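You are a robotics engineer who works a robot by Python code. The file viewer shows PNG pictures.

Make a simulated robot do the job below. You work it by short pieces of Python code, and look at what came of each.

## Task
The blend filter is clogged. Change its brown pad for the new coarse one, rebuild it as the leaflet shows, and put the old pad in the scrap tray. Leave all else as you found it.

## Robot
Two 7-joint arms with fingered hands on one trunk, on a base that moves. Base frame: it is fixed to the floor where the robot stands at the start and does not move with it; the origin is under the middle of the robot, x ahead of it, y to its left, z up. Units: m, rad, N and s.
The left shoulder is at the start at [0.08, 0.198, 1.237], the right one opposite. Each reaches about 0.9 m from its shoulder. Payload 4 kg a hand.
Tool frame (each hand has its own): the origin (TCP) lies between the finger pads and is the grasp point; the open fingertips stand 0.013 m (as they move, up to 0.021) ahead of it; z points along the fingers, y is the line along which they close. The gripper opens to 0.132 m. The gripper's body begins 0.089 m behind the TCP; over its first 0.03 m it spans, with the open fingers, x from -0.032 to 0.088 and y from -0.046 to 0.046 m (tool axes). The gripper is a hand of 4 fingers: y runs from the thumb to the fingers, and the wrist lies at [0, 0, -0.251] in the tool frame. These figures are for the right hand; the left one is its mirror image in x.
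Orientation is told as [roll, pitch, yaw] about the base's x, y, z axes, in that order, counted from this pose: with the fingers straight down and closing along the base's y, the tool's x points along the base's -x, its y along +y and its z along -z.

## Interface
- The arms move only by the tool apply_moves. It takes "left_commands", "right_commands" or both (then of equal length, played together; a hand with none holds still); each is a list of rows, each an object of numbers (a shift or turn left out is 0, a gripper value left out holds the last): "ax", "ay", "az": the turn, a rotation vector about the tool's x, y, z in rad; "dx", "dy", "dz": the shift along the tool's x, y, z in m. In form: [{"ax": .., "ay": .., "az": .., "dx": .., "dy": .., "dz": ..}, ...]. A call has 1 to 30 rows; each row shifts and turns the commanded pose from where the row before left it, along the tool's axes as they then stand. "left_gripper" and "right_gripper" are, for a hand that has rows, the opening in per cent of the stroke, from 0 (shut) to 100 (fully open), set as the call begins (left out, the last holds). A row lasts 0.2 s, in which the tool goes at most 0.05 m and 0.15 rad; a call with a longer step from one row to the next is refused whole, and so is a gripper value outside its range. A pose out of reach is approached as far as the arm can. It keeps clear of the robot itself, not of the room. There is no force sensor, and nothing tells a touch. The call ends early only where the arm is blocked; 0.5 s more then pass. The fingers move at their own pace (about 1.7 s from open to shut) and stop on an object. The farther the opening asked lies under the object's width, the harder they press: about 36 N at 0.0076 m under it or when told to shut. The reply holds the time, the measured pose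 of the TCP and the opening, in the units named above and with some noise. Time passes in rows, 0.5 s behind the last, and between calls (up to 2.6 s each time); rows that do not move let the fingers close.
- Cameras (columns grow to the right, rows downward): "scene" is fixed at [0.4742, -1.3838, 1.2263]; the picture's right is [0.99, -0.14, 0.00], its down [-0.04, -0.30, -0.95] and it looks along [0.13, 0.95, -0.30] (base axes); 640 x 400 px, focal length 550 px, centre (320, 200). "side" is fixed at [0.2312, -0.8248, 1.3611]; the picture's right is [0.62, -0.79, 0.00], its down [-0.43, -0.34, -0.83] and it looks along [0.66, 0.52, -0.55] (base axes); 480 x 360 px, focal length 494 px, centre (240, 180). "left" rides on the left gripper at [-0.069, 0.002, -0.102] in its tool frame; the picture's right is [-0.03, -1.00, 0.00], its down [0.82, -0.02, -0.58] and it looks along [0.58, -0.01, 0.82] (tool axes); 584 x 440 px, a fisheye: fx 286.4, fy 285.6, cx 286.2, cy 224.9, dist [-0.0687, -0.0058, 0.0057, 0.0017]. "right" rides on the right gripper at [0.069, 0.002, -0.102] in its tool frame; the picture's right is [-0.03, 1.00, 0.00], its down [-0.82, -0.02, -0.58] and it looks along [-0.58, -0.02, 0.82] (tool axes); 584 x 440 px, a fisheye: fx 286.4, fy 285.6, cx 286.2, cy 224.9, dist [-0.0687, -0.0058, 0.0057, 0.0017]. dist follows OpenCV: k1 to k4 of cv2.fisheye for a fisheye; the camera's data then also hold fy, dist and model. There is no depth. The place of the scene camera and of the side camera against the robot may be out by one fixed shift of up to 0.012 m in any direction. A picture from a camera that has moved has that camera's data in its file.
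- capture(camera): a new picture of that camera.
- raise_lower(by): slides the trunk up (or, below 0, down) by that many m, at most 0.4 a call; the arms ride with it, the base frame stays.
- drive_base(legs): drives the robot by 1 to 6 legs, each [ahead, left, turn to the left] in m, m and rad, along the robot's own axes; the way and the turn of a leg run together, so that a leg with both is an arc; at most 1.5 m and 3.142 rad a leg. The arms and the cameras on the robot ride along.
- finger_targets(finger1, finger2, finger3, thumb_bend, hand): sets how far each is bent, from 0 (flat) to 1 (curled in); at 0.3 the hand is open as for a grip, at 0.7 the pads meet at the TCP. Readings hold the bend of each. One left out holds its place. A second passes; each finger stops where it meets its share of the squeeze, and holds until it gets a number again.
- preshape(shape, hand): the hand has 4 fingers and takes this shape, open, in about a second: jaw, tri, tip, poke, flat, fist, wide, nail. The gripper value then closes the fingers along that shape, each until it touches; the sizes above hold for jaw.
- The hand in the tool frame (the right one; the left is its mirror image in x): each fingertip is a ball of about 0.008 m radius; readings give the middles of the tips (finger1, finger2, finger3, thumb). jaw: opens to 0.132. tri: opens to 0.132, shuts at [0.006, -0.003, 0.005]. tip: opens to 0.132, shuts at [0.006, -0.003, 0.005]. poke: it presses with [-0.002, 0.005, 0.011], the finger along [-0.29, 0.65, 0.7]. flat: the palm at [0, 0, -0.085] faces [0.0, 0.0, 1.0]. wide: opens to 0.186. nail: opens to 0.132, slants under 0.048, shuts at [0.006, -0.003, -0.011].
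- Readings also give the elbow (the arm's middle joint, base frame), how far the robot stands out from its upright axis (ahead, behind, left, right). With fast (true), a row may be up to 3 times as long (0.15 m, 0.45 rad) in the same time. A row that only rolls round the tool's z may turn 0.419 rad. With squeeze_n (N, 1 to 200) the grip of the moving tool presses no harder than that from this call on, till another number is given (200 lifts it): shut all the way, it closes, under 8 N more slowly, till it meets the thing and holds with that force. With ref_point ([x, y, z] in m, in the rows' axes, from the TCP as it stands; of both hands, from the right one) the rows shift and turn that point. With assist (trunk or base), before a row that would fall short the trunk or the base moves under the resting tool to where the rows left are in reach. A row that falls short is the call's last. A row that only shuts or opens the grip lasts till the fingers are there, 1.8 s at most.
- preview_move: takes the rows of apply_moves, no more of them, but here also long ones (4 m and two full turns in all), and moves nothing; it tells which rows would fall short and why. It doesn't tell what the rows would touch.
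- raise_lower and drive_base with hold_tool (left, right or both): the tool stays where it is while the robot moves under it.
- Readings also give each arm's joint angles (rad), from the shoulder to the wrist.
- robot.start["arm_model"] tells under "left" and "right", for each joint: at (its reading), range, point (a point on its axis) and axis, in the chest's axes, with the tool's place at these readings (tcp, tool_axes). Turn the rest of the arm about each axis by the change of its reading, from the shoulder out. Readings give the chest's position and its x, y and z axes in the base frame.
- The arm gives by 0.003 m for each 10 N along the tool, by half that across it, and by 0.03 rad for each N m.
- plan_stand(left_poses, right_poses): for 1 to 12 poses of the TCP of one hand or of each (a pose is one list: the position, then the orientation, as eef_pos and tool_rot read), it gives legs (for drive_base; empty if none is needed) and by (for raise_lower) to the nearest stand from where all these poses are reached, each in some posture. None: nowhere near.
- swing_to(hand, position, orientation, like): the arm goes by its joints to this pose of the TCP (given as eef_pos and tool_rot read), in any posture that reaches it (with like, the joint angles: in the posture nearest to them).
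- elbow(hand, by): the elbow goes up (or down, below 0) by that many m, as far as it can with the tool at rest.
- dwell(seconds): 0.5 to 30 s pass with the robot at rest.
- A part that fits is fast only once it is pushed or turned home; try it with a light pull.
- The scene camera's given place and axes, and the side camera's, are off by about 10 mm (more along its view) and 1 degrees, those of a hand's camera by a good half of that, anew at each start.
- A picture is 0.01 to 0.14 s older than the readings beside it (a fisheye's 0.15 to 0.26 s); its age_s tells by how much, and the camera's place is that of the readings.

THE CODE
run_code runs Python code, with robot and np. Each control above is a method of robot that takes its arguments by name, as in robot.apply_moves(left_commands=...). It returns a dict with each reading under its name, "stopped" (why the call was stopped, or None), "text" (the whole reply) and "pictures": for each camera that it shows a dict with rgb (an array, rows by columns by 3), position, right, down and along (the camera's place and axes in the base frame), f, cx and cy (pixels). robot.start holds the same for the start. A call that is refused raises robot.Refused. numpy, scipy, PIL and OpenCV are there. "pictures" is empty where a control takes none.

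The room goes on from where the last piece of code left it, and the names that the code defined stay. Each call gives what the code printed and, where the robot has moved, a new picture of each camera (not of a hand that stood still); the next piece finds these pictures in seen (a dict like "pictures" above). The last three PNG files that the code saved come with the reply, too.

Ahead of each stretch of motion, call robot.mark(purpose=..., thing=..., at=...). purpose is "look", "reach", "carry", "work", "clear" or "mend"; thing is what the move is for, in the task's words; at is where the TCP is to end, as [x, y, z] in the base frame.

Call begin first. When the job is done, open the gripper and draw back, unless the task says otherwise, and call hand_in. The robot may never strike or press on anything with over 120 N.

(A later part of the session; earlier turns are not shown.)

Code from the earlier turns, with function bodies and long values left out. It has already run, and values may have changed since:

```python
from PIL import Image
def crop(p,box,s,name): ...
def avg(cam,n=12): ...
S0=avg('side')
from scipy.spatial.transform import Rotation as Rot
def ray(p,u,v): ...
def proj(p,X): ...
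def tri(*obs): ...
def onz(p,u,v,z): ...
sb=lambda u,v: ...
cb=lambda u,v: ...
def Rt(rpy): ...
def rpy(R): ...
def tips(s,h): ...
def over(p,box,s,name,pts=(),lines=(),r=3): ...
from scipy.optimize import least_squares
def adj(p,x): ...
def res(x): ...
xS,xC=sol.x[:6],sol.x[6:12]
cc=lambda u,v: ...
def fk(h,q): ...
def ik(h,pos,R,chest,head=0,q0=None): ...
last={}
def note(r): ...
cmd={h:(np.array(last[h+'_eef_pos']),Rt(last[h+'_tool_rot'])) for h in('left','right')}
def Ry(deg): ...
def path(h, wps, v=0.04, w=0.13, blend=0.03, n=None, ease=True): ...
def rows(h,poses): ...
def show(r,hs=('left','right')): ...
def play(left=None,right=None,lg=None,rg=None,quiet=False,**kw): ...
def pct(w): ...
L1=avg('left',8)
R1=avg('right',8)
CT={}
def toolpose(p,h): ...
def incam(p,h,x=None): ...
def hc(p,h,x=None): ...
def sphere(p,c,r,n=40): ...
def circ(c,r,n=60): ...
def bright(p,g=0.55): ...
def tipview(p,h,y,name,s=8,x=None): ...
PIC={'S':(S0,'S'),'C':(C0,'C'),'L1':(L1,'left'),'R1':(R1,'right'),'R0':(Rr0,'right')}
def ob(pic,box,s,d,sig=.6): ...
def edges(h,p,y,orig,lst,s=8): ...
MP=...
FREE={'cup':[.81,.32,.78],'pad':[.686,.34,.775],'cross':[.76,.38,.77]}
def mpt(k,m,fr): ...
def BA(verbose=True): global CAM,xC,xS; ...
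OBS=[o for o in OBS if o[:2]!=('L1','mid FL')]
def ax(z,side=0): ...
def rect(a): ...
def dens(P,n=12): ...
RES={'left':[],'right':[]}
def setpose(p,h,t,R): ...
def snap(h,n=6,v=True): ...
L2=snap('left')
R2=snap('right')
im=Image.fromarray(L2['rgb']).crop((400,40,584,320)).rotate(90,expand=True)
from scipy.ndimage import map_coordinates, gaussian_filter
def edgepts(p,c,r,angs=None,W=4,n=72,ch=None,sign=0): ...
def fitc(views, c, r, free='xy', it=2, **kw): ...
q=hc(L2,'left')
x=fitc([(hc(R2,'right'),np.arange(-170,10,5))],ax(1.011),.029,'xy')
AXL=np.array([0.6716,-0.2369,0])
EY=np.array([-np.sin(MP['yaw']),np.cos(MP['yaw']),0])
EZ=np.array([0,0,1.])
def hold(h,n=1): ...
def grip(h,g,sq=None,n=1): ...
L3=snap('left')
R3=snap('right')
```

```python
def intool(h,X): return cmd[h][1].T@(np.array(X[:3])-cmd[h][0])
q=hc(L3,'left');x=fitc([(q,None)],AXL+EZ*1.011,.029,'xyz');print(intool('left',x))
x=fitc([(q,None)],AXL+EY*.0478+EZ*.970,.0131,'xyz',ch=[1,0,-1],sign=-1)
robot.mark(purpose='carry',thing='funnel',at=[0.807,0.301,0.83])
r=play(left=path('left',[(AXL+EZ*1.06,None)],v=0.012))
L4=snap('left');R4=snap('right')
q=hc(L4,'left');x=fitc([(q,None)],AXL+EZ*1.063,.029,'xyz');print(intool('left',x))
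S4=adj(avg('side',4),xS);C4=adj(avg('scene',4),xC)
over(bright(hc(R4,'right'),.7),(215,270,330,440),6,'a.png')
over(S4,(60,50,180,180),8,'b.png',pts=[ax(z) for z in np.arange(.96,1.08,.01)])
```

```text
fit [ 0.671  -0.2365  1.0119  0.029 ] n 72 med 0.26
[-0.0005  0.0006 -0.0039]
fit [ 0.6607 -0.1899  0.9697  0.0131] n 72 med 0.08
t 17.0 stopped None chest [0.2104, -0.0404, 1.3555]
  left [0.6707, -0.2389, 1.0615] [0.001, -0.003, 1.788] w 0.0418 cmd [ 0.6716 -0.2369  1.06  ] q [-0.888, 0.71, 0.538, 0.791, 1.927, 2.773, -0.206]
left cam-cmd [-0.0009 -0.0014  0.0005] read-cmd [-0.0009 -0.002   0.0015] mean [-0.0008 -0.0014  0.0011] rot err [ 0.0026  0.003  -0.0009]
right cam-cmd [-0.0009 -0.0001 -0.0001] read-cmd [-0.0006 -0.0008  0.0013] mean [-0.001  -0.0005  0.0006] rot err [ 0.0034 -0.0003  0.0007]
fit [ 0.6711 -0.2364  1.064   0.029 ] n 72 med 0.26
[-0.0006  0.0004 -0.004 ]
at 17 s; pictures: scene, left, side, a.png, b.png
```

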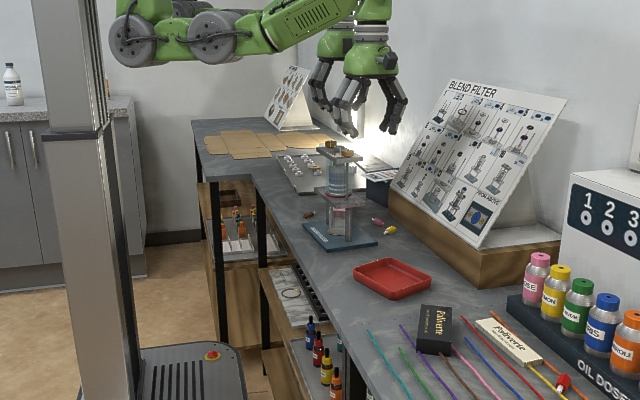

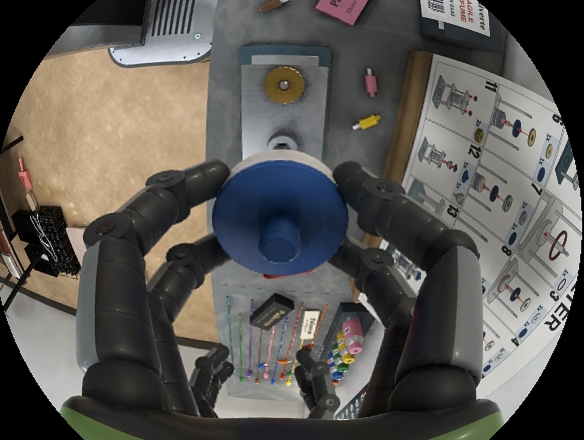

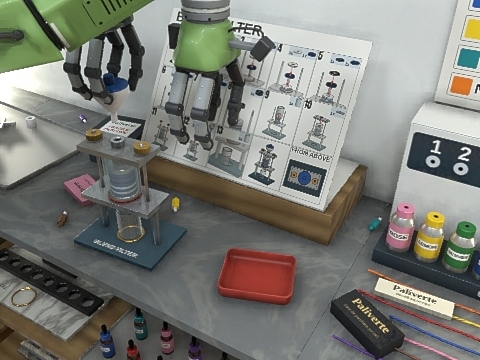

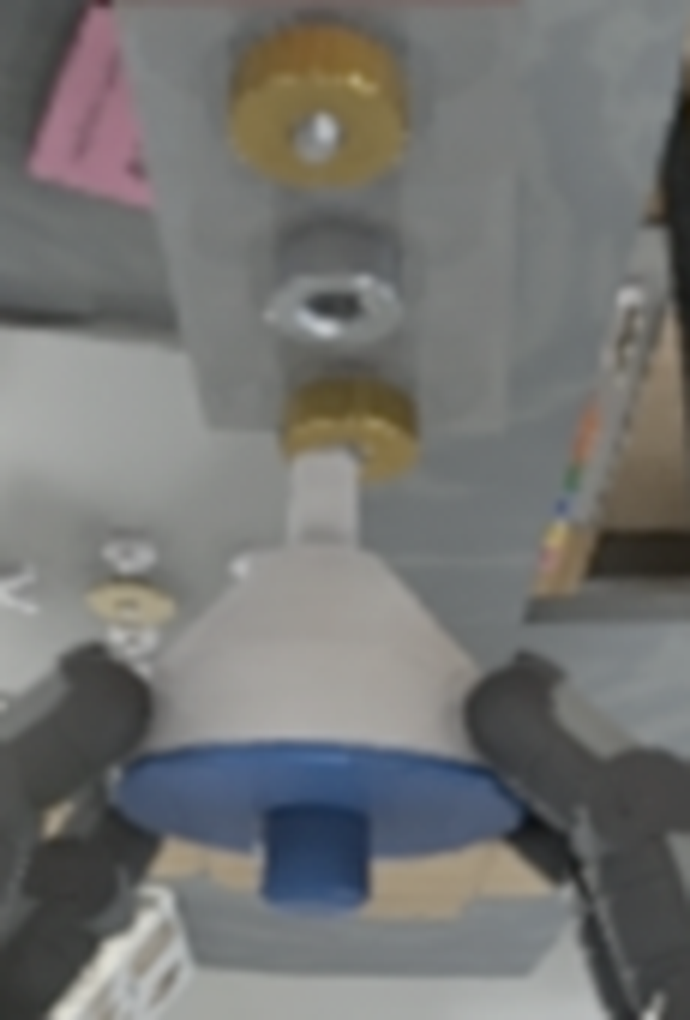

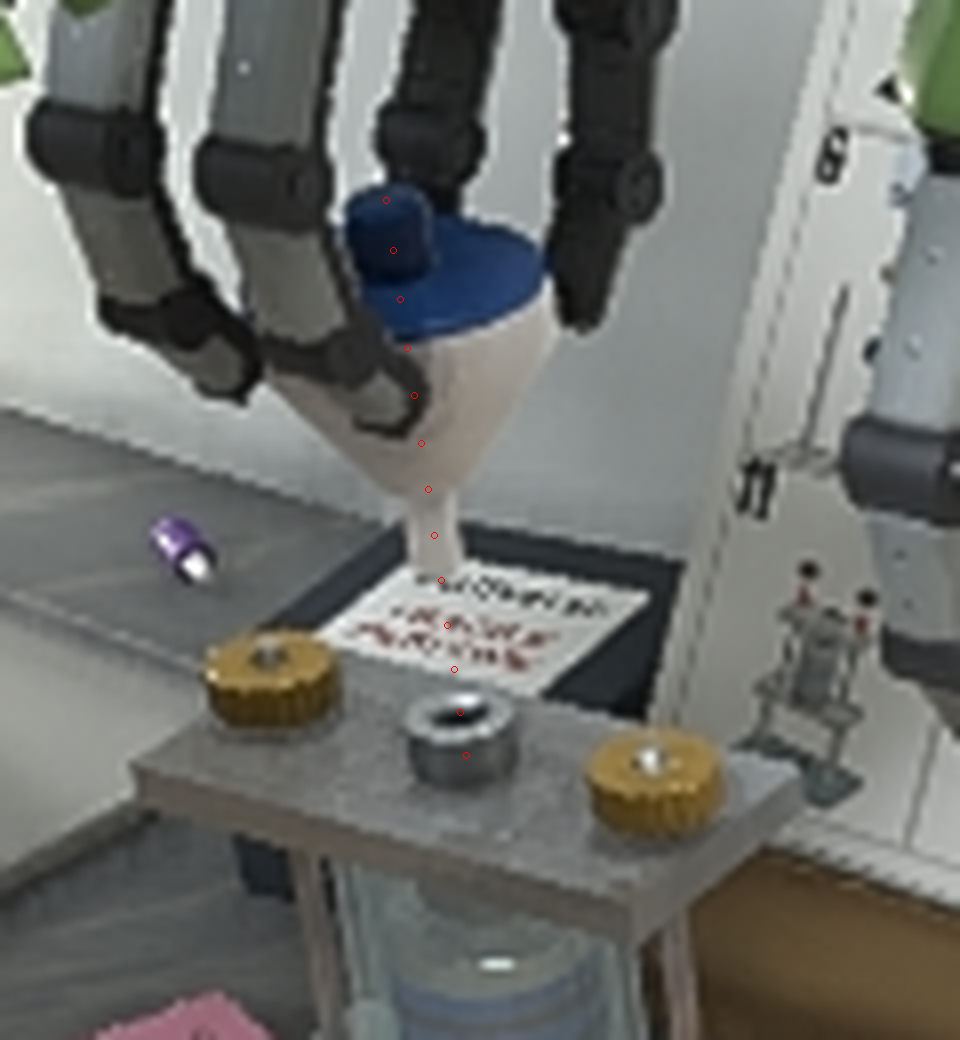

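```python
cup=FREE['cup'].copy()
ps=path('left',[([0.70,-0.08,1.06],None),(cup*[1,1,0]-EY*0.025+EZ*0.875,None)],v=0.045,blend=0.1)
print(len(ps),robot.preview_move(left_commands=rows('left',ps))['text'])
r=play(left=ps)
L5=snap('left');q=hc(L5,'left')
S5=adj(avg('side',6),xS)
over(q,(220,30,360,200),6,'a.png',lines=[circ(cup,.011),circ(cup,.0055)])
over(S5,(0,60,80,140),10,'b.png',pts=[cup,cmd['left'][0]-EZ*.058])
```

```text
15 every row is in reach
left fingertips at the last pose, as now bent (base frame): [[0.779, 0.286, 0.87], [0.787, 0.251, 0.87], [0.842, 0.263, 0.87], [0.834, 0.299, 0.87]]
t 21.1 stopped None chest [0.212, -0.0369, 1.3552]
  left [0.8118, 0.2754, 0.8738] [0.001, -0.003, 1.786] w 0.0416 cmd [0.8121 0.2762 0.875 ] q [0.098, 0.559, 0.365, 0.723, 2.468, 2.019, -0.651]
left cam-cmd [-0.0006 -0.0008 -0.    ] read-cmd [-0.0003 -0.0008 -0.0012] mean [-0.0007 -0.0012  0.0007] rot err [ 0.0013  0.0024 -0.0023]
at 21 s; pictures: scene, left, side, a.png, b.png
```

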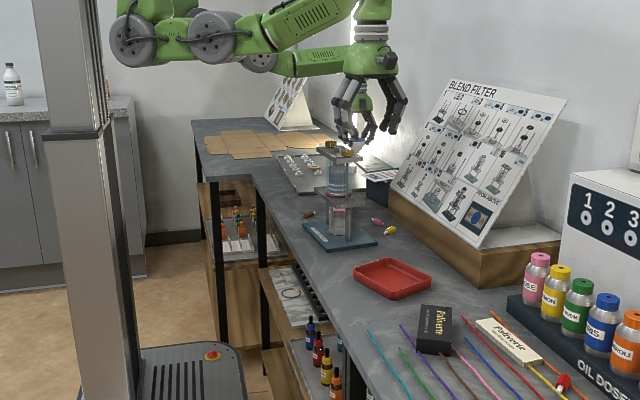

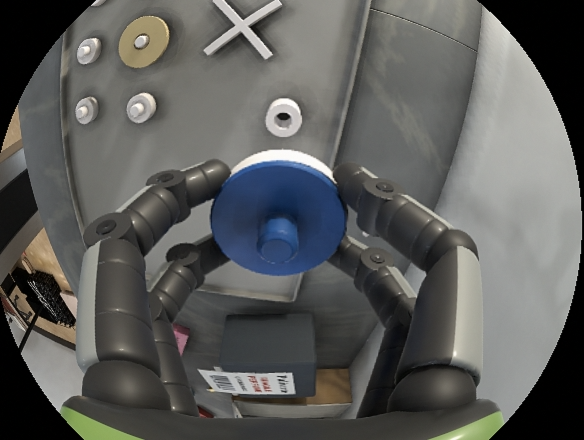

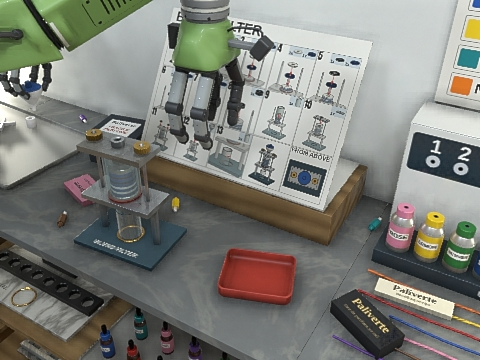

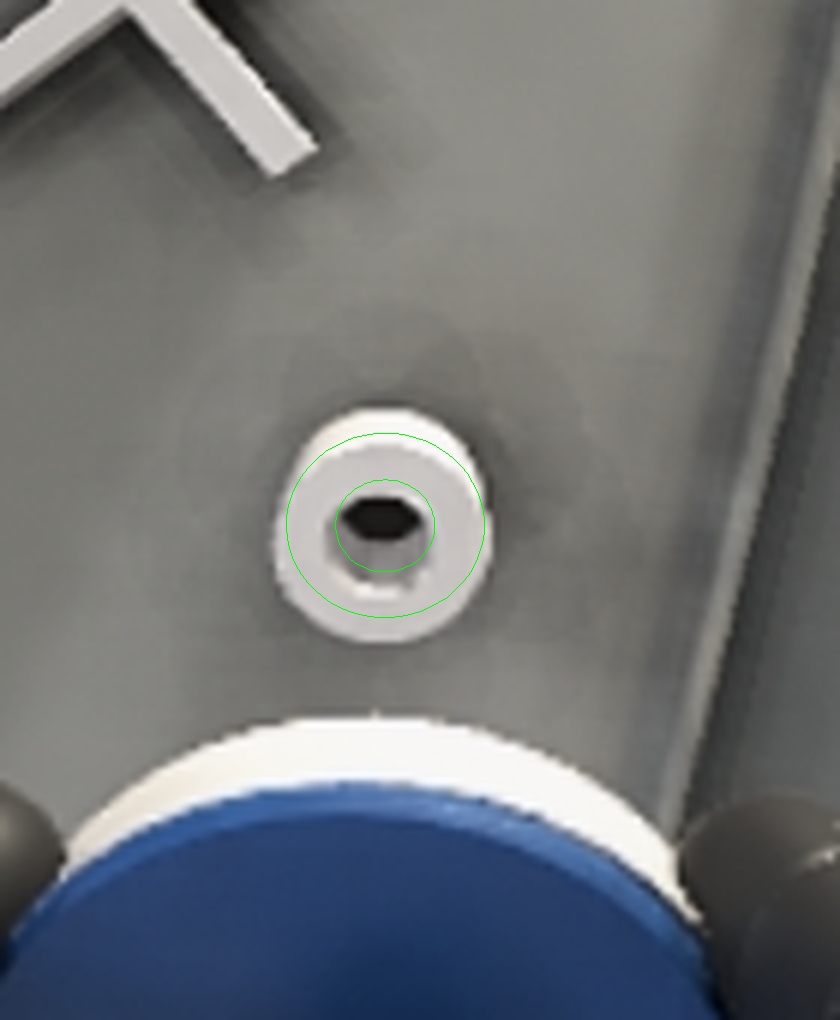

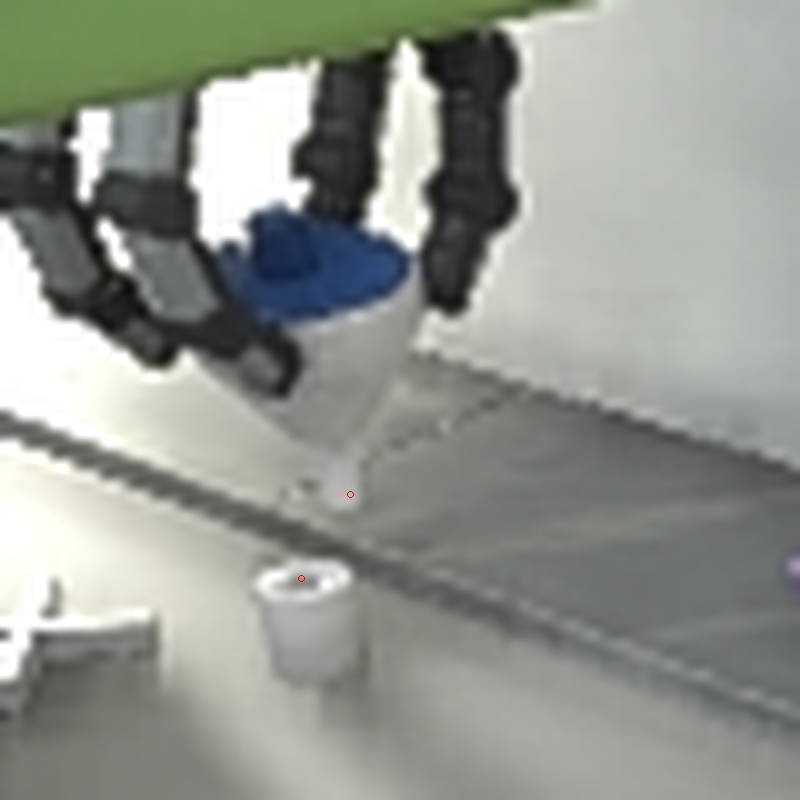

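```python
q=hc(L5,'left');x=fitc([(q,None)],cmd['left'][0]+EZ*.004,.029,'xyz');print(intool('left',x))
PIC['L5']=(L5,'left');PIC['L4']=(L4,'left')
ob('L5',(220,30),6,{'cup':(383,543)},.4)
crop(L5,(60,0,300,140),6,'a.png');crop(L4,(230,35,340,165),8,'b.png')
```

```text
fit [0.811  0.2767 0.8794 0.029 ] n 70 med 0.21
[-0.0008  0.001  -0.0044]
at 21 s; pictures: a.png, b.png
```

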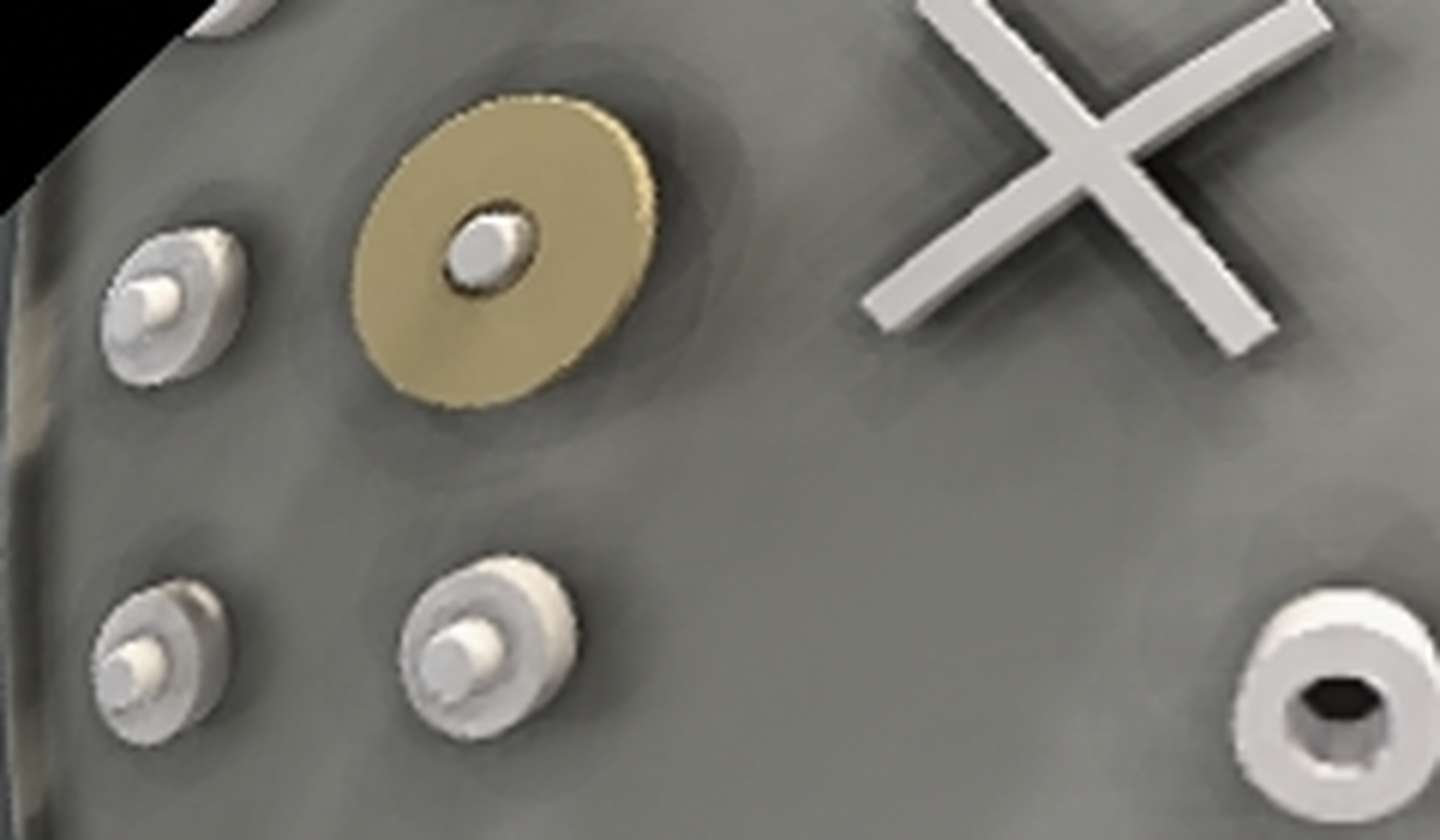

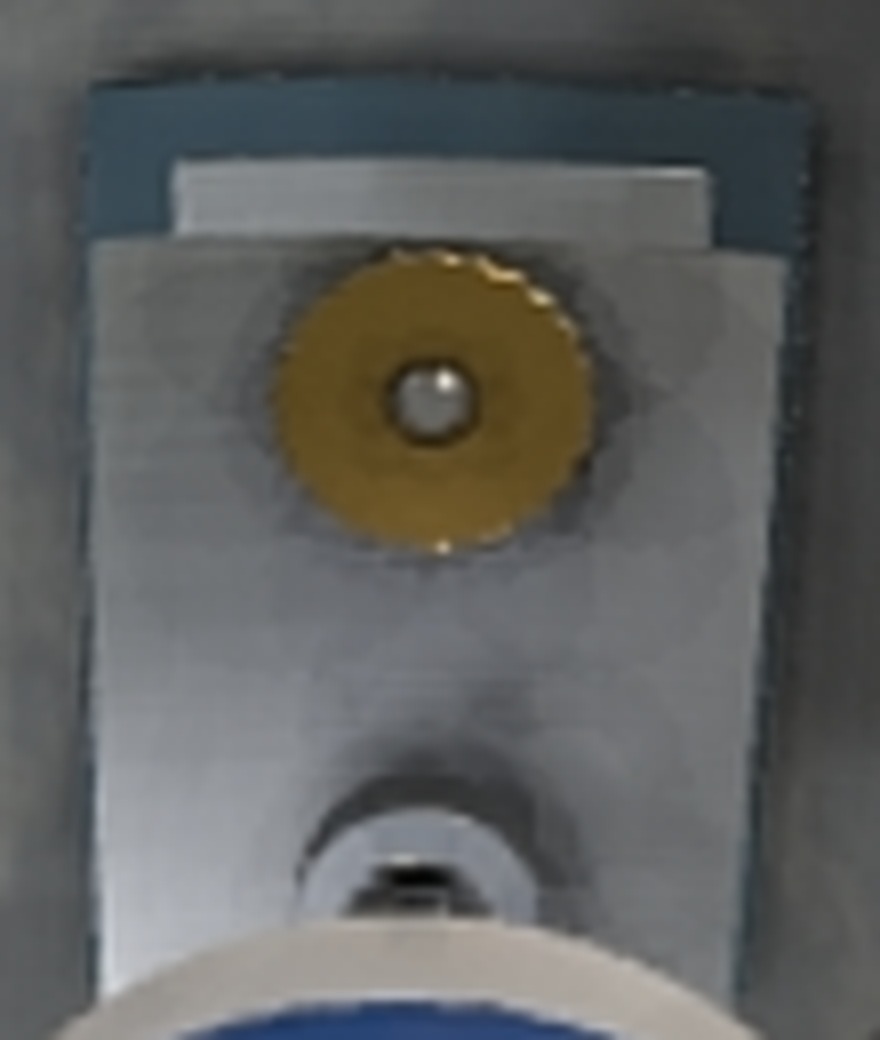

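```python
ob('L5',(60,0),6,{'pad':(494,249),'cross':(1090,152),'pegA':(443,665),'pegB':(116,682),'pegC':(124,310)},.4)
ob('L1',(20,20),6,{'pegA':(759,688),'pegB':(795,922)},.6)
ob('L4',(230,35),8,{'base FL':(90,85),'base BL':(808,97),'mid FL':(174,161),'mid BL':(708,170),'top FL':(90,241),'top BL':(786,258),'nutL':(433,401)},.4)
FREE.update({'pegA':[.69,.27,.78],'pegB':[.63,.27,.78]})
OBS=[o for o in OBS if o[1]!='pegC']
BA()
q=incam(L5,'left')
im1=over(q,(200,130,360,290),5,None,lines=[circ([0,0,.058],.0045)]);im2=over(incam(L4,'left'),(200,130,360,290),5,None,lines=[circ([0,0,.058],.0045)])
W=Image.new('RGB',(1600,800));W.paste(im2,(0,0));W.paste(im1,(800,0));W.save('a.png')
q=hc(L5,'left');print(onz(q,220+383/6-.5,30+543/6-.5,FREE['cup'][2]))
```

```text
S [-0.0008 -0.0078 -0.001  -0.0071 -0.0074 -0.0025] C [ 0.0023 -0.003  -0.007  -0.0067  0.0034  0.0073]
{'left': array([ 0.0002, -0.0016,  0.0013,  0.0025, -0.0036, -0.0077]), 'right': array([-0.0098,  0.0033,  0.0097, -0.0062, -0.0105, -0.0081])}
{'cx': (0.6701, 0.0005), 'cy': (-0.2375, 0.0006), 'yaw': (0.2206, 0.0026), 'zb': (0.7697, 0.0009), 'zm': (0.8612, 0.0008), 'zt': (0.9569, 0.0007), 'Lb': (0.0845, 0.0004), 'Wb': (0.059, 0.0003), 'Lm': (0.0698, 0.0004), 'Wm': (0.0338, 0.0002), 'Lt': (0.0617, 0.0003), 'Wt': (0.03, 0.0002), 'rod': (0.0479, 0.0003), 'zr': (0.9722, 0.0008), 'zk': (1.0261, 0.0008), 'ob': (0.0004, 0.0003), 'rv': (0.0079, 0.0003)}
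{'cup': array([0.8066, 0.2991, 0.7906]), 'pad': array([0.6881, 0.3428, 0.7772]), 'cross': array([0.7614, 0.3602, 0.7734]), 'pegA': array([0.6934, 0.287 , 0.7837]), 'pegB': array([0.6333, 0.2818, 0.7837])}
  big ('S', 'top BR') [-0.3895 -2.1969]
  big ('L1', 'top BL') [1.3382 0.0428]
  big ('L4', 'base BL') [-0.2001  0.7273]
KN [ 0.  -0.2 -0.6  0.   0.2  0.5  0.9 -1.  -0.   0.4 -0.3  1.1 -0.8  0.5 -0.1 -0.6  0.3 -0.8 -0.4 -0.  -1.   0.2  0.   0.1]
EDG [-0.5 -0.  -0.9  0.7  0.6 -0.   0.8  0.6  0.4  0.3 -0.1 -0.3 -0.1 -0.5 -0.8 -0.3  1.1  0.1 -0.4  0.   0.2]
L1 [ 0.0006 -0.      0.0003  0.0004 -0.0003  0.0006]
R1 [ 0.0007  0.0011  0.0007  0.0013  0.0001 -0.0006]
R0 [ 0.      0.0009 -0.0002  0.0004  0.0004  0.0012]
L2 [-0.0012 -0.0007  0.0004  0.0007  0.0018 -0.0005]
L5 [-0.0001 -0.0001 -0.0004  0.0001 -0.0002  0.0004]
L4 [-0.0008 -0.0003 -0.001  -0.0013 -0.001  -0.0009]
[0.8067 0.2991 0.7906]
at 21 s; pictures: a.png
```

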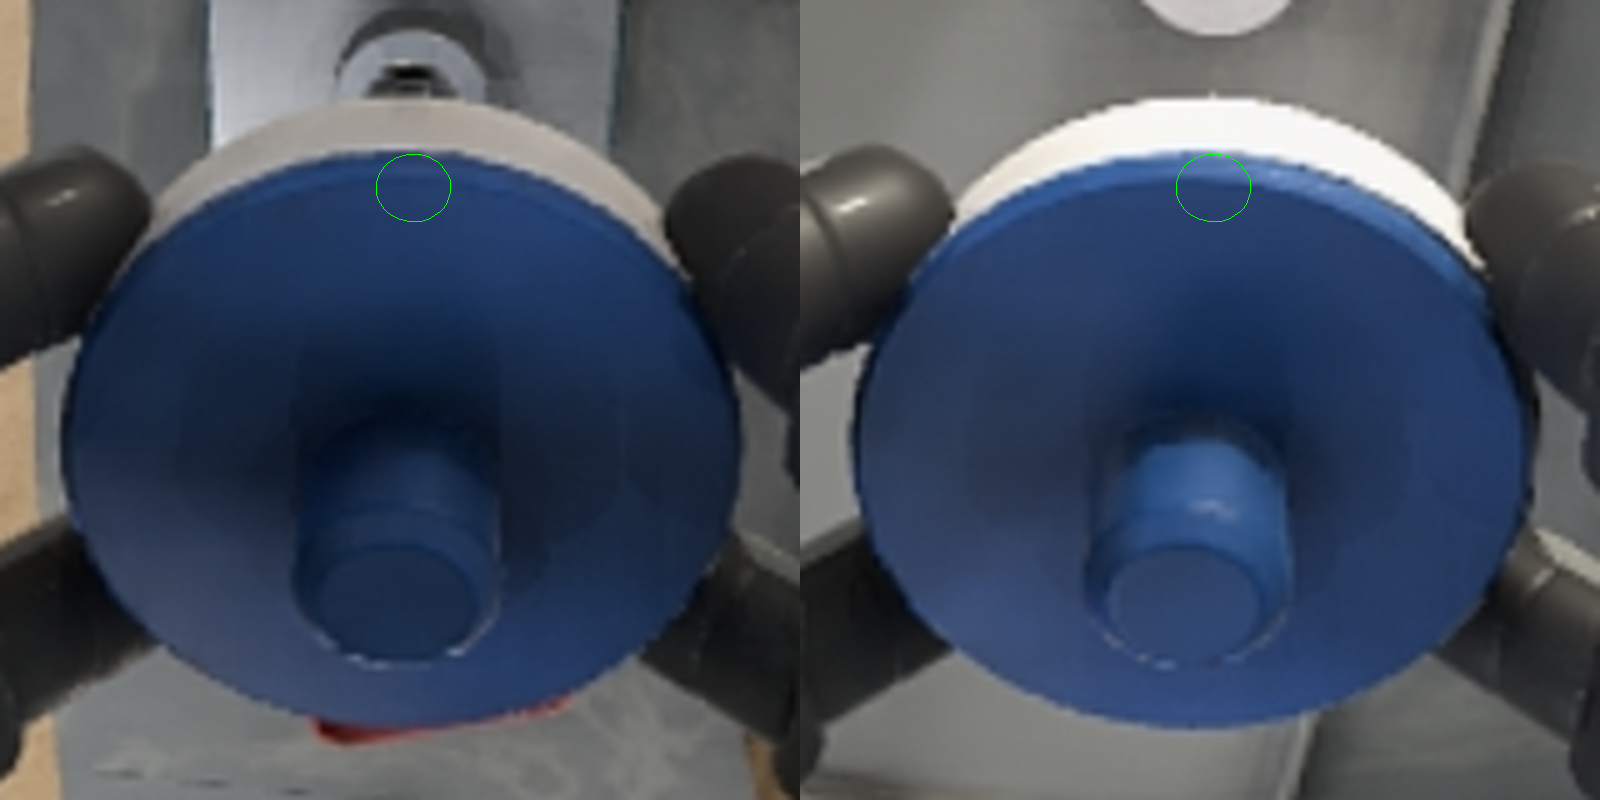

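```python
CUP=np.array([0.8073,0.2987,0])
def seq(h,*parts):
    # joins paths with different speeds into one call
    keep=cmd[h];out=[]
    for wps,kw in parts:
        ps=path(h,wps,**kw);out+=ps;cmd[h]=ps[-1]
    cmd[h]=keep;return out
ps=seq('left',([(CUP+EZ*0.866,None),(CUP+EZ*0.855,None)],dict(v=.015,blend=.008)),([(CUP+EZ*0.831,None)],dict(v=.006,ease=False)))
r=play(left=ps)
L6=snap('left');q=hc(L6,'left');x=fitc([(q,None)],cmd['left'][0]+EZ*.004,.029,'xyz');print(intool('left',x))
over(adj(avg('side',6),xS),(0,60,80,140),10,'b.png')
```

```text
t 23.2 stopped None chest [0.2121, -0.0367, 1.3552]
  left [0.8066, 0.2976, 0.832] [0.002, -0.003, 1.788] w 0.0416 cmd [0.8073 0.2987 0.831 ] q [0.14, 0.625, 0.236, 0.658, 2.562, 1.836, -0.6]
left cam-cmd [-0.0018 -0.      0.0011] read-cmd [-0.0007 -0.0011  0.001 ] mean [-0.0008 -0.0011  0.0007] rot err [ 0.0013  0.0035 -0.0012]
fit [0.8059 0.299  0.835  0.029 ] n 72 med 0.24
[-0.0006  0.0013 -0.004 ]
at 23 s; pictures: scene, left, side, b.png
```

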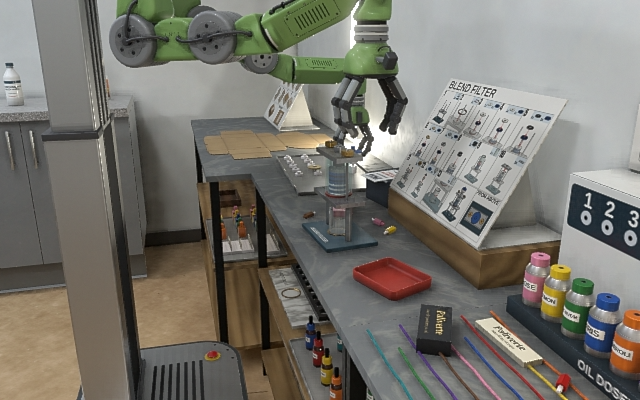

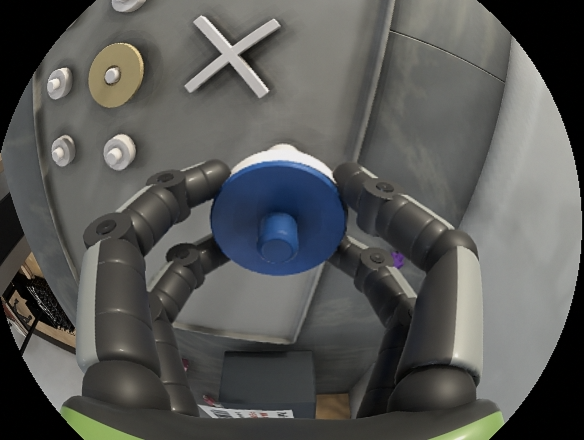

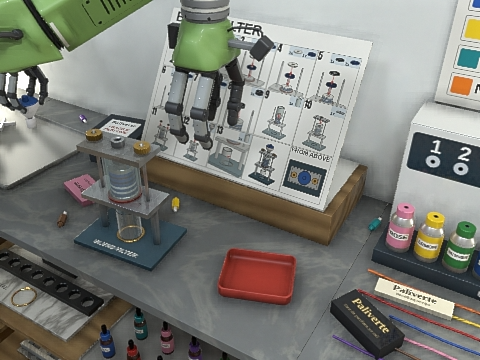

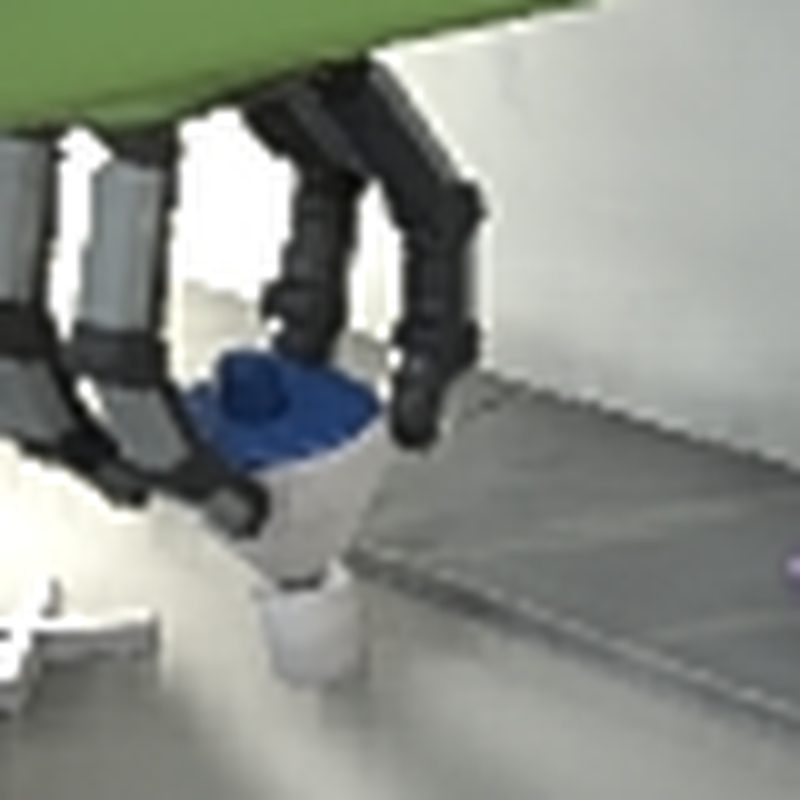

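```python
robot.mark(purpose='clear',thing='funnel',at=(CUP+EZ*0.885).tolist())
r=grip('left',pct(0.068))
L7=snap('left');q=hc(L7,'left');xf=fitc([(q,None)],cmd['left'][0]+EZ*.003,.029,'xyz');print(intool('left',xf))
r=play(left=path('left',[(CUP+EZ*0.885,None)],v=.025))
L8=snap('left');q=hc(L8,'left');xf2=fitc([(q,None)],xf[:3],.029,'xyz')
NL=np.array([0.6610,-0.1899,0])
robot.mark(purpose='reach',thing='left brass nut',at=(NL+EZ*0.972).tolist())
ps=path('left',[([0.76,0.16,0.98],None),(NL+[0.01,0.08,1.02],None),(NL+EZ*1.005,None)],v=.045,blend=.08)
r=play(left=ps,lg=pct(0.019));print(r['left_fingertips'])
L9=snap('left');R9=snap('right')
over(bright(hc(R9,'right'),.7),(215,270,340,400),8,'a.png')
over(adj(avg('side',6),xS),(50,60,170,180),8,'b.png')
over(bright(L9,.7),(140,90,440,300),4,'c.png')
```

```text
t 24.6 stopped None chest [0.2119, -0.0367, 1.3552]
  left [0.8067, 0.2973, 0.8322] [0.001, -0.003, 1.786] w 0.0678 cmd [0.8073 0.2987 0.831 ] q [0.138, 0.623, 0.236, 0.658, 2.56, 1.838, -0.599]
  tips [[-0.0176, 0.0419, 0.0044], [0.0178, 0.0418, 0.0054], [0.0183, -0.0417, 0.0054], [-0.018, -0.0417, 0.0051]] bend [0.5, 0.5, 0.5, 0.49]
left cam-cmd [-0.0018 -0.0004  0.0014] read-cmd [-0.0006 -0.0014  0.0012] mean [-0.0009 -0.0011  0.0008] rot err [ 0.0017  0.0027 -0.0022]
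fit [0.8069 0.2987 0.8294 0.029 ] n 69 med 0.11
[-0.0001  0.0004  0.0016]
t 25.8 stopped None chest [0.2119, -0.0368, 1.3552]
  left [0.806, 0.2966, 0.8857] [-0.001, -0.003, 1.788] w 0.0679 cmd [0.8073 0.2987 0.885 ] q [0.136, 0.543, 0.401, 0.735, 2.443, 2.063, -0.714]
left cam-cmd [-0.0012 -0.0007  0.0011] read-cmd [-0.0013 -0.0021  0.0007] mean [-0.0009 -0.0011  0.0008] rot err [ 0.0025  0.0007 -0.0012]
fit [0.8071 0.2997 0.8322 0.029 ] n 72 med 0.22
t 29.5 stopped None chest [0.2101, -0.0408, 1.3549]
  left [0.6604, -0.1924, 1.0053] [0.001, -0.003, 1.786] w 0.0183 cmd [ 0.661  -0.1899  1.005 ] q [-0.841, 0.466, 0.6, 0.958, 1.958, 2.738, -0.223]
[[-0.0179, 0.0185, 0.0058], [0.0185, 0.0171, 0.0059], [0.018, -0.0174, 0.0053], [-0.0182, -0.0161, 0.0055]]
left cam-cmd [-0.0003 -0.0019  0.0008] read-cmd [-0.0006 -0.0025  0.0003] mean [-0.0009 -0.0012  0.0008] rot err [ 0.002   0.0026 -0.0014]
right cam-cmd [-0.0013 -0.0017  0.0008] read-cmd [-0.0007 -0.0003  0.0016] mean [-0.001  -0.0006  0.0007] rot err [0.0036 0.0001 0.0004]
at 30 s; pictures: scene, left, side, a.png, b.png, c.png
```

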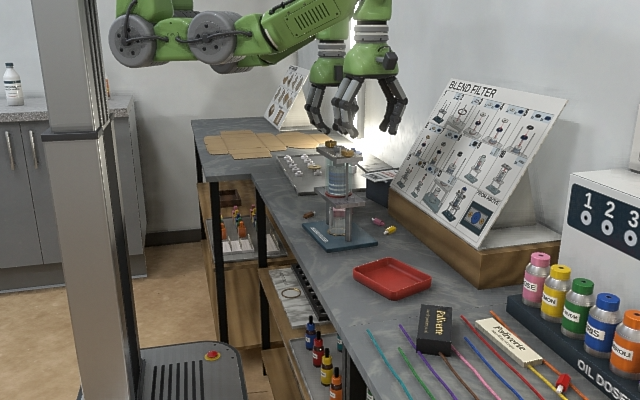

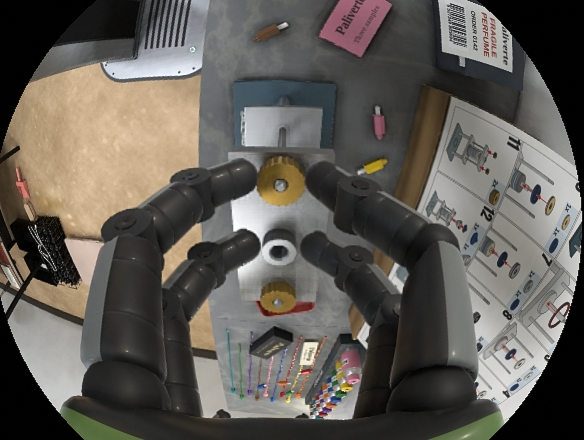

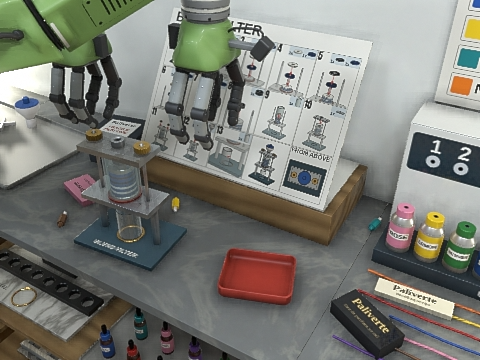

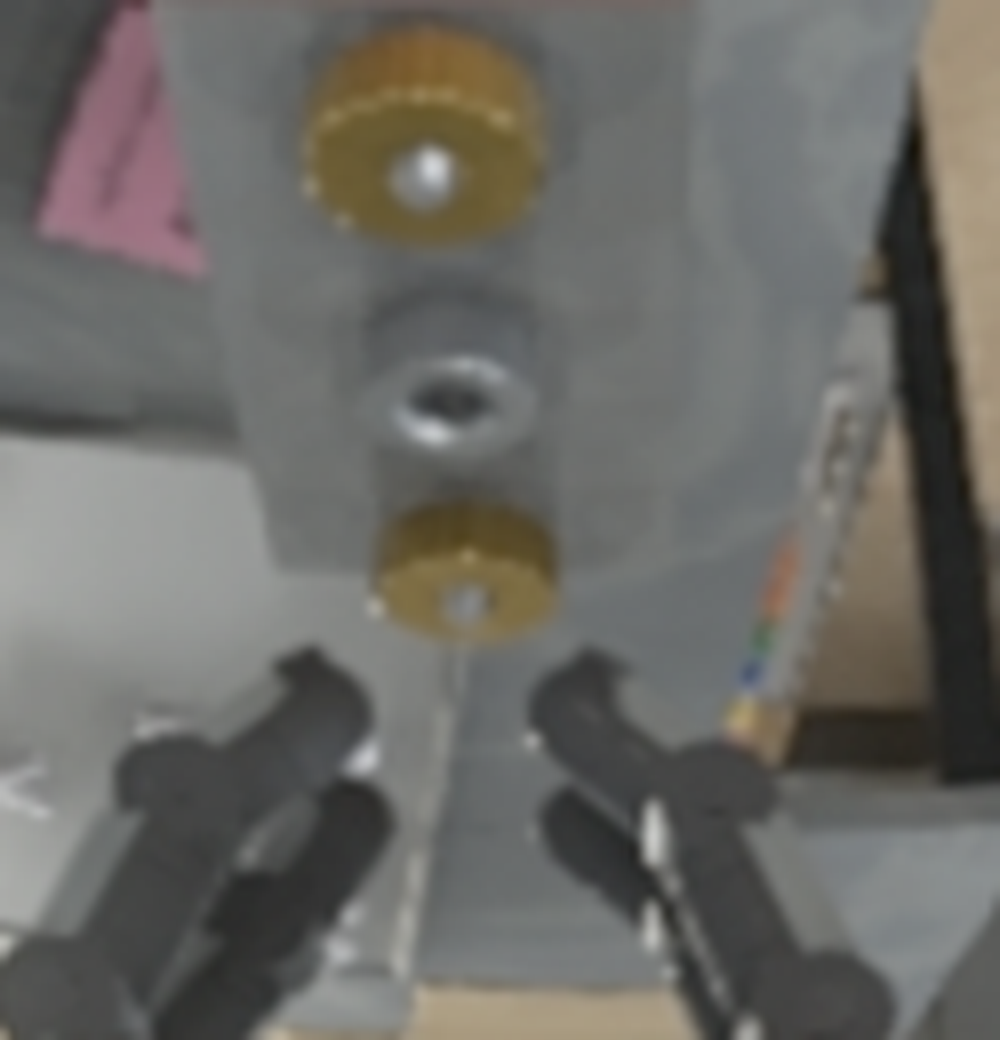

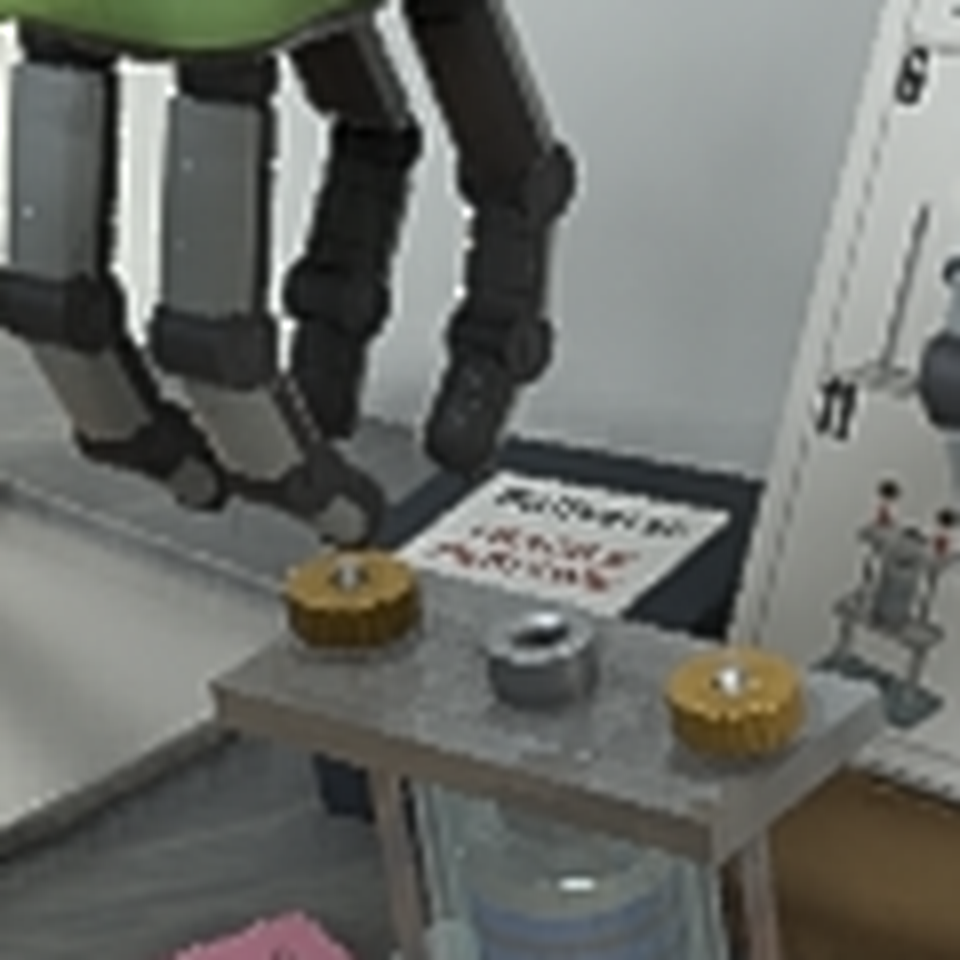

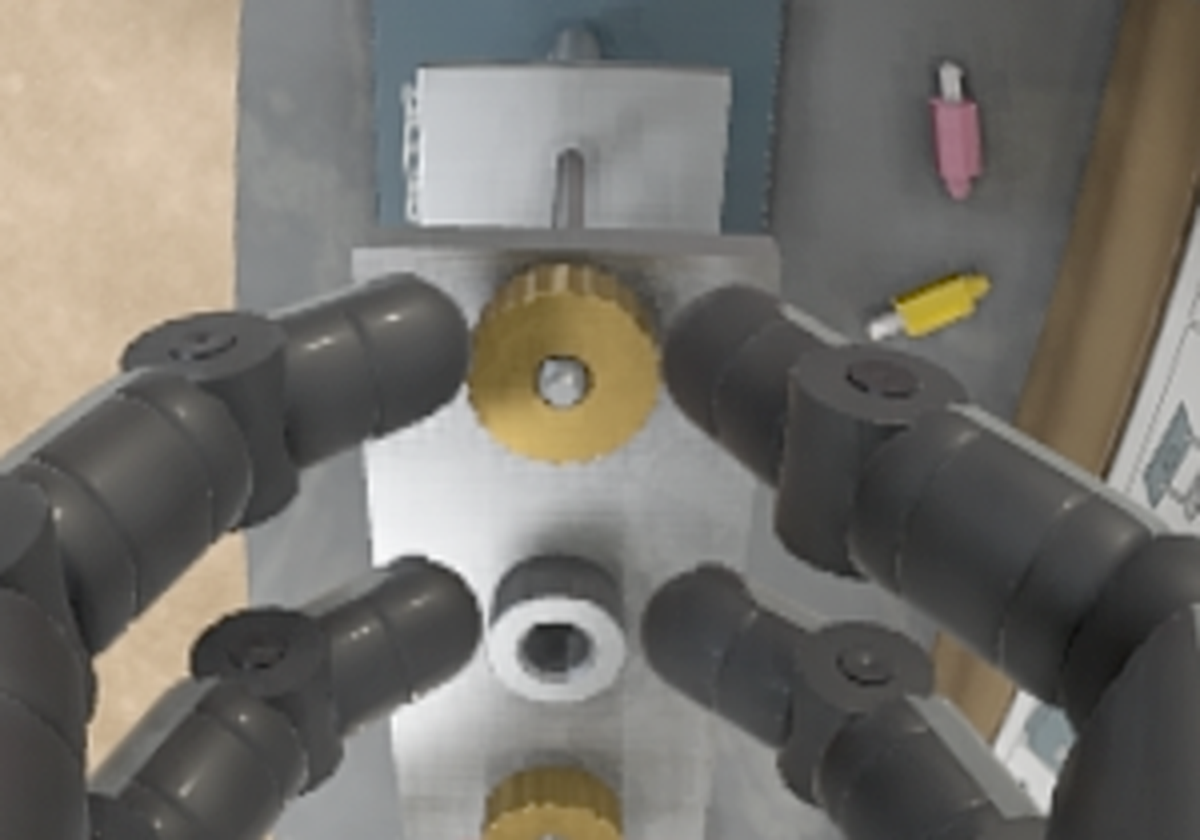

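```python
PIC['L9']=(L9,'left');PIC['R9']=(R9,'right')
ob('L9',(140,90),4,{'mid FL':(418,69),'mid BL':(731,73),'top FL':(353,251),'top BL':(779,258),'nutL':(561,385),'collar':(556,649),'rodL':(570,157)},.4)
ob('R9',(215,270),8,{'nutL':(465,606),'nutR':(423,178),'collar':(451,403),'top BL':(277,568)},.5)
PIC['S4']=(S0,'S');del PIC['S4']
ob('S',(60,50),8,{'collar':(461,714)})
FREE['collar']=ax(.9695)
BA()
q=hc(L9,'left');x=fitc([(q,np.arange(170,400,5))],NL+EZ*.970,.0131,'xy',ch=[1,0,-1],sign=-1)
x=fitc([(q,np.arange(170,400,5)),(hc(L3,'left'),None)],NL+EZ*.970,.0131,'xyzr',ch=[1,0,-1],sign=-1)
for p in (L2,L3,L4): fitc([(hc(p,'left'),None)],NL+EZ*x[2],x[3],'xy',ch=[1,0,-1],sign=-1)
over(q,(240,140,320,270),9,'a.png',lines=[circ(x[:3],x[3]),circ(x[:3]-EZ*.010,x[3])])
```

```text
S [-0.0002 -0.008  -0.0014 -0.0072 -0.0074 -0.0021] C [ 0.0024 -0.0033 -0.0065 -0.0071  0.0038  0.0073]
{'left': array([-0.0001, -0.0017,  0.0012,  0.0021, -0.0013, -0.0071]), 'right': array([-0.0099,  0.0032,  0.0095, -0.0065, -0.0101, -0.0082])}
{'cx': (0.6702, 0.0004), 'cy': (-0.2378, 0.0005), 'yaw': (0.2212, 0.0024), 'zb': (0.7695, 0.0009), 'zm': (0.861, 0.0008), 'zt': (0.957, 0.0007), 'Lb': (0.0843, 0.0004), 'Wb': (0.059, 0.0003), 'Lm': (0.0697, 0.0003), 'Wm': (0.0338, 0.0002), 'Lt': (0.0618, 0.0002), 'Wt': (0.0299, 0.0001), 'rod': (0.0481, 0.0003), 'zr': (0.9718, 0.0007), 'zk': (1.0258, 0.0008), 'ob': (0.0003, 0.0003), 'rv': (0.0078, 0.0003)}
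{'cup': array([0.8067, 0.299 , 0.7903]), 'pad': array([0.688 , 0.3428, 0.7769]), 'cross': array([0.7615, 0.3602, 0.7731]), 'pegA': array([0.6933, 0.287 , 0.7835]), 'pegB': array([0.6332, 0.2818, 0.7836]), 'collar': array([ 0.67  , -0.238 ,  0.9688])}
  big ('S', 'top BR') [-0.3271 -2.3574]
  big ('L1', 'top BL') [1.3585 0.249 ]
KN [ 0.  -0.2 -0.6 -0.   0.2  0.5  1.  -1.  -0.   0.3 -0.4  1.  -0.9  0.3 -0.2 -0.7  0.1 -1.  -0.5 -0.1 -1.1  0.1 -0.1  0. ]
EDG [-0.6  0.1 -1.   0.7  0.7  0.   0.8  0.6  0.4  0.2 -0.1 -0.4 -0.1 -0.6 -0.8 -0.3  1.1 -0.  -0.3 -0.1  0.1]
L1 [ 0.0008 -0.0001  0.      0.0004 -0.0009  0.001 ]
R1 [ 0.0008  0.0009  0.0003  0.0012 -0.     -0.0006]
R0 [ 0.      0.0007 -0.0003  0.0003  0.0006  0.0009]
L2 [-0.0012 -0.0008  0.0005  0.0008  0.0018 -0.0003]
L5 [-0.0001 -0.     -0.0004  0.0002 -0.0002  0.0004]
L4 [-0.0008 -0.0003 -0.0012 -0.0012 -0.001  -0.0008]
L9 [-0.0003 -0.0003  0.0004 -0.001   0.     -0.001 ]
R9 [-0.0002  0.001   0.0009  0.0007  0.0003  0.0002]
fit [ 0.66   -0.1902  0.97    0.0131] n 46 med 0.13
fit [ 0.6605 -0.19    0.9704  0.013 ] n 118 med 0.15
fit [ 0.6613 -0.1902  0.9704  0.013 ] n 72 med 0.09
fit [ 0.6606 -0.19    0.9704  0.013 ] n 72 med 0.1
fit [ 0.6605 -0.1907  0.9704  0.013 ] n 72 med 0.09
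at 30 s; pictures: a.png
```

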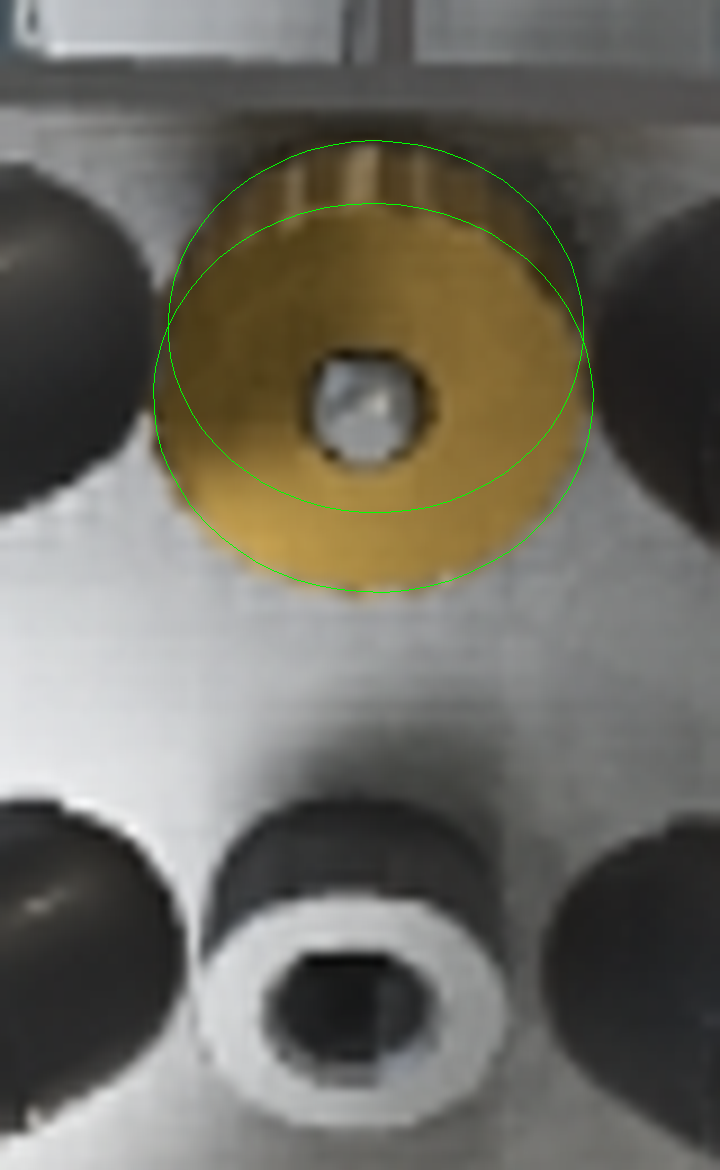

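```python
NL=np.array([0.6603,-0.1902,0])
r=play(left=path('left',[(NL+EZ*0.9715,None)],v=.012))
r=grip('left',0,20)
L10=snap('left');R10=snap('right')
over(bright(hc(R10,'right'),.7),(215,270,340,400),8,'a.png')
over(bright(L10,.7),(190,120,380,300),6,'c.png')
```

```text
t 31.0 stopped None chest [0.2109, -0.0393, 1.3571]
  left [0.6601, -0.1934, 0.9719] [0.002, -0.003, 1.786] w 0.0184 cmd [ 0.6603 -0.1902  0.9715] q [-0.841, 0.471, 0.483, 1.011, 2.096, 2.58, -0.087]
t 31.7 stopped None chest [0.211, -0.0392, 1.3571]
  left [0.6607, -0.1924, 0.9716] [0.001, -0.003, 1.786] w 0.0031 cmd [ 0.6603 -0.1902  0.9715] q [-0.841, 0.469, 0.485, 1.012, 2.094, 2.581, -0.089]
  tips [[-0.0179, 0.0109, 0.0055], [0.0177, 0.0097, 0.0051], [0.0181, -0.0096, 0.0045], [-0.0182, -0.0085, 0.0048]] bend [0.68, 0.69, 0.69, 0.69]
left cam-cmd [-0.001 -0.001  0.002] read-cmd [ 0.0004 -0.0022  0.0001] mean [-0.0008 -0.0014  0.0008] rot err [ 0.0016  0.0024 -0.0025]
right cam-cmd [-0.0014 -0.0014  0.0009] read-cmd [-0.0008  0.      0.0018] mean [-0.001  -0.0006  0.0009] rot err [ 0.0024 -0.0003  0.0004]
at 32 s; pictures: scene, left, side, a.png, c.png
```

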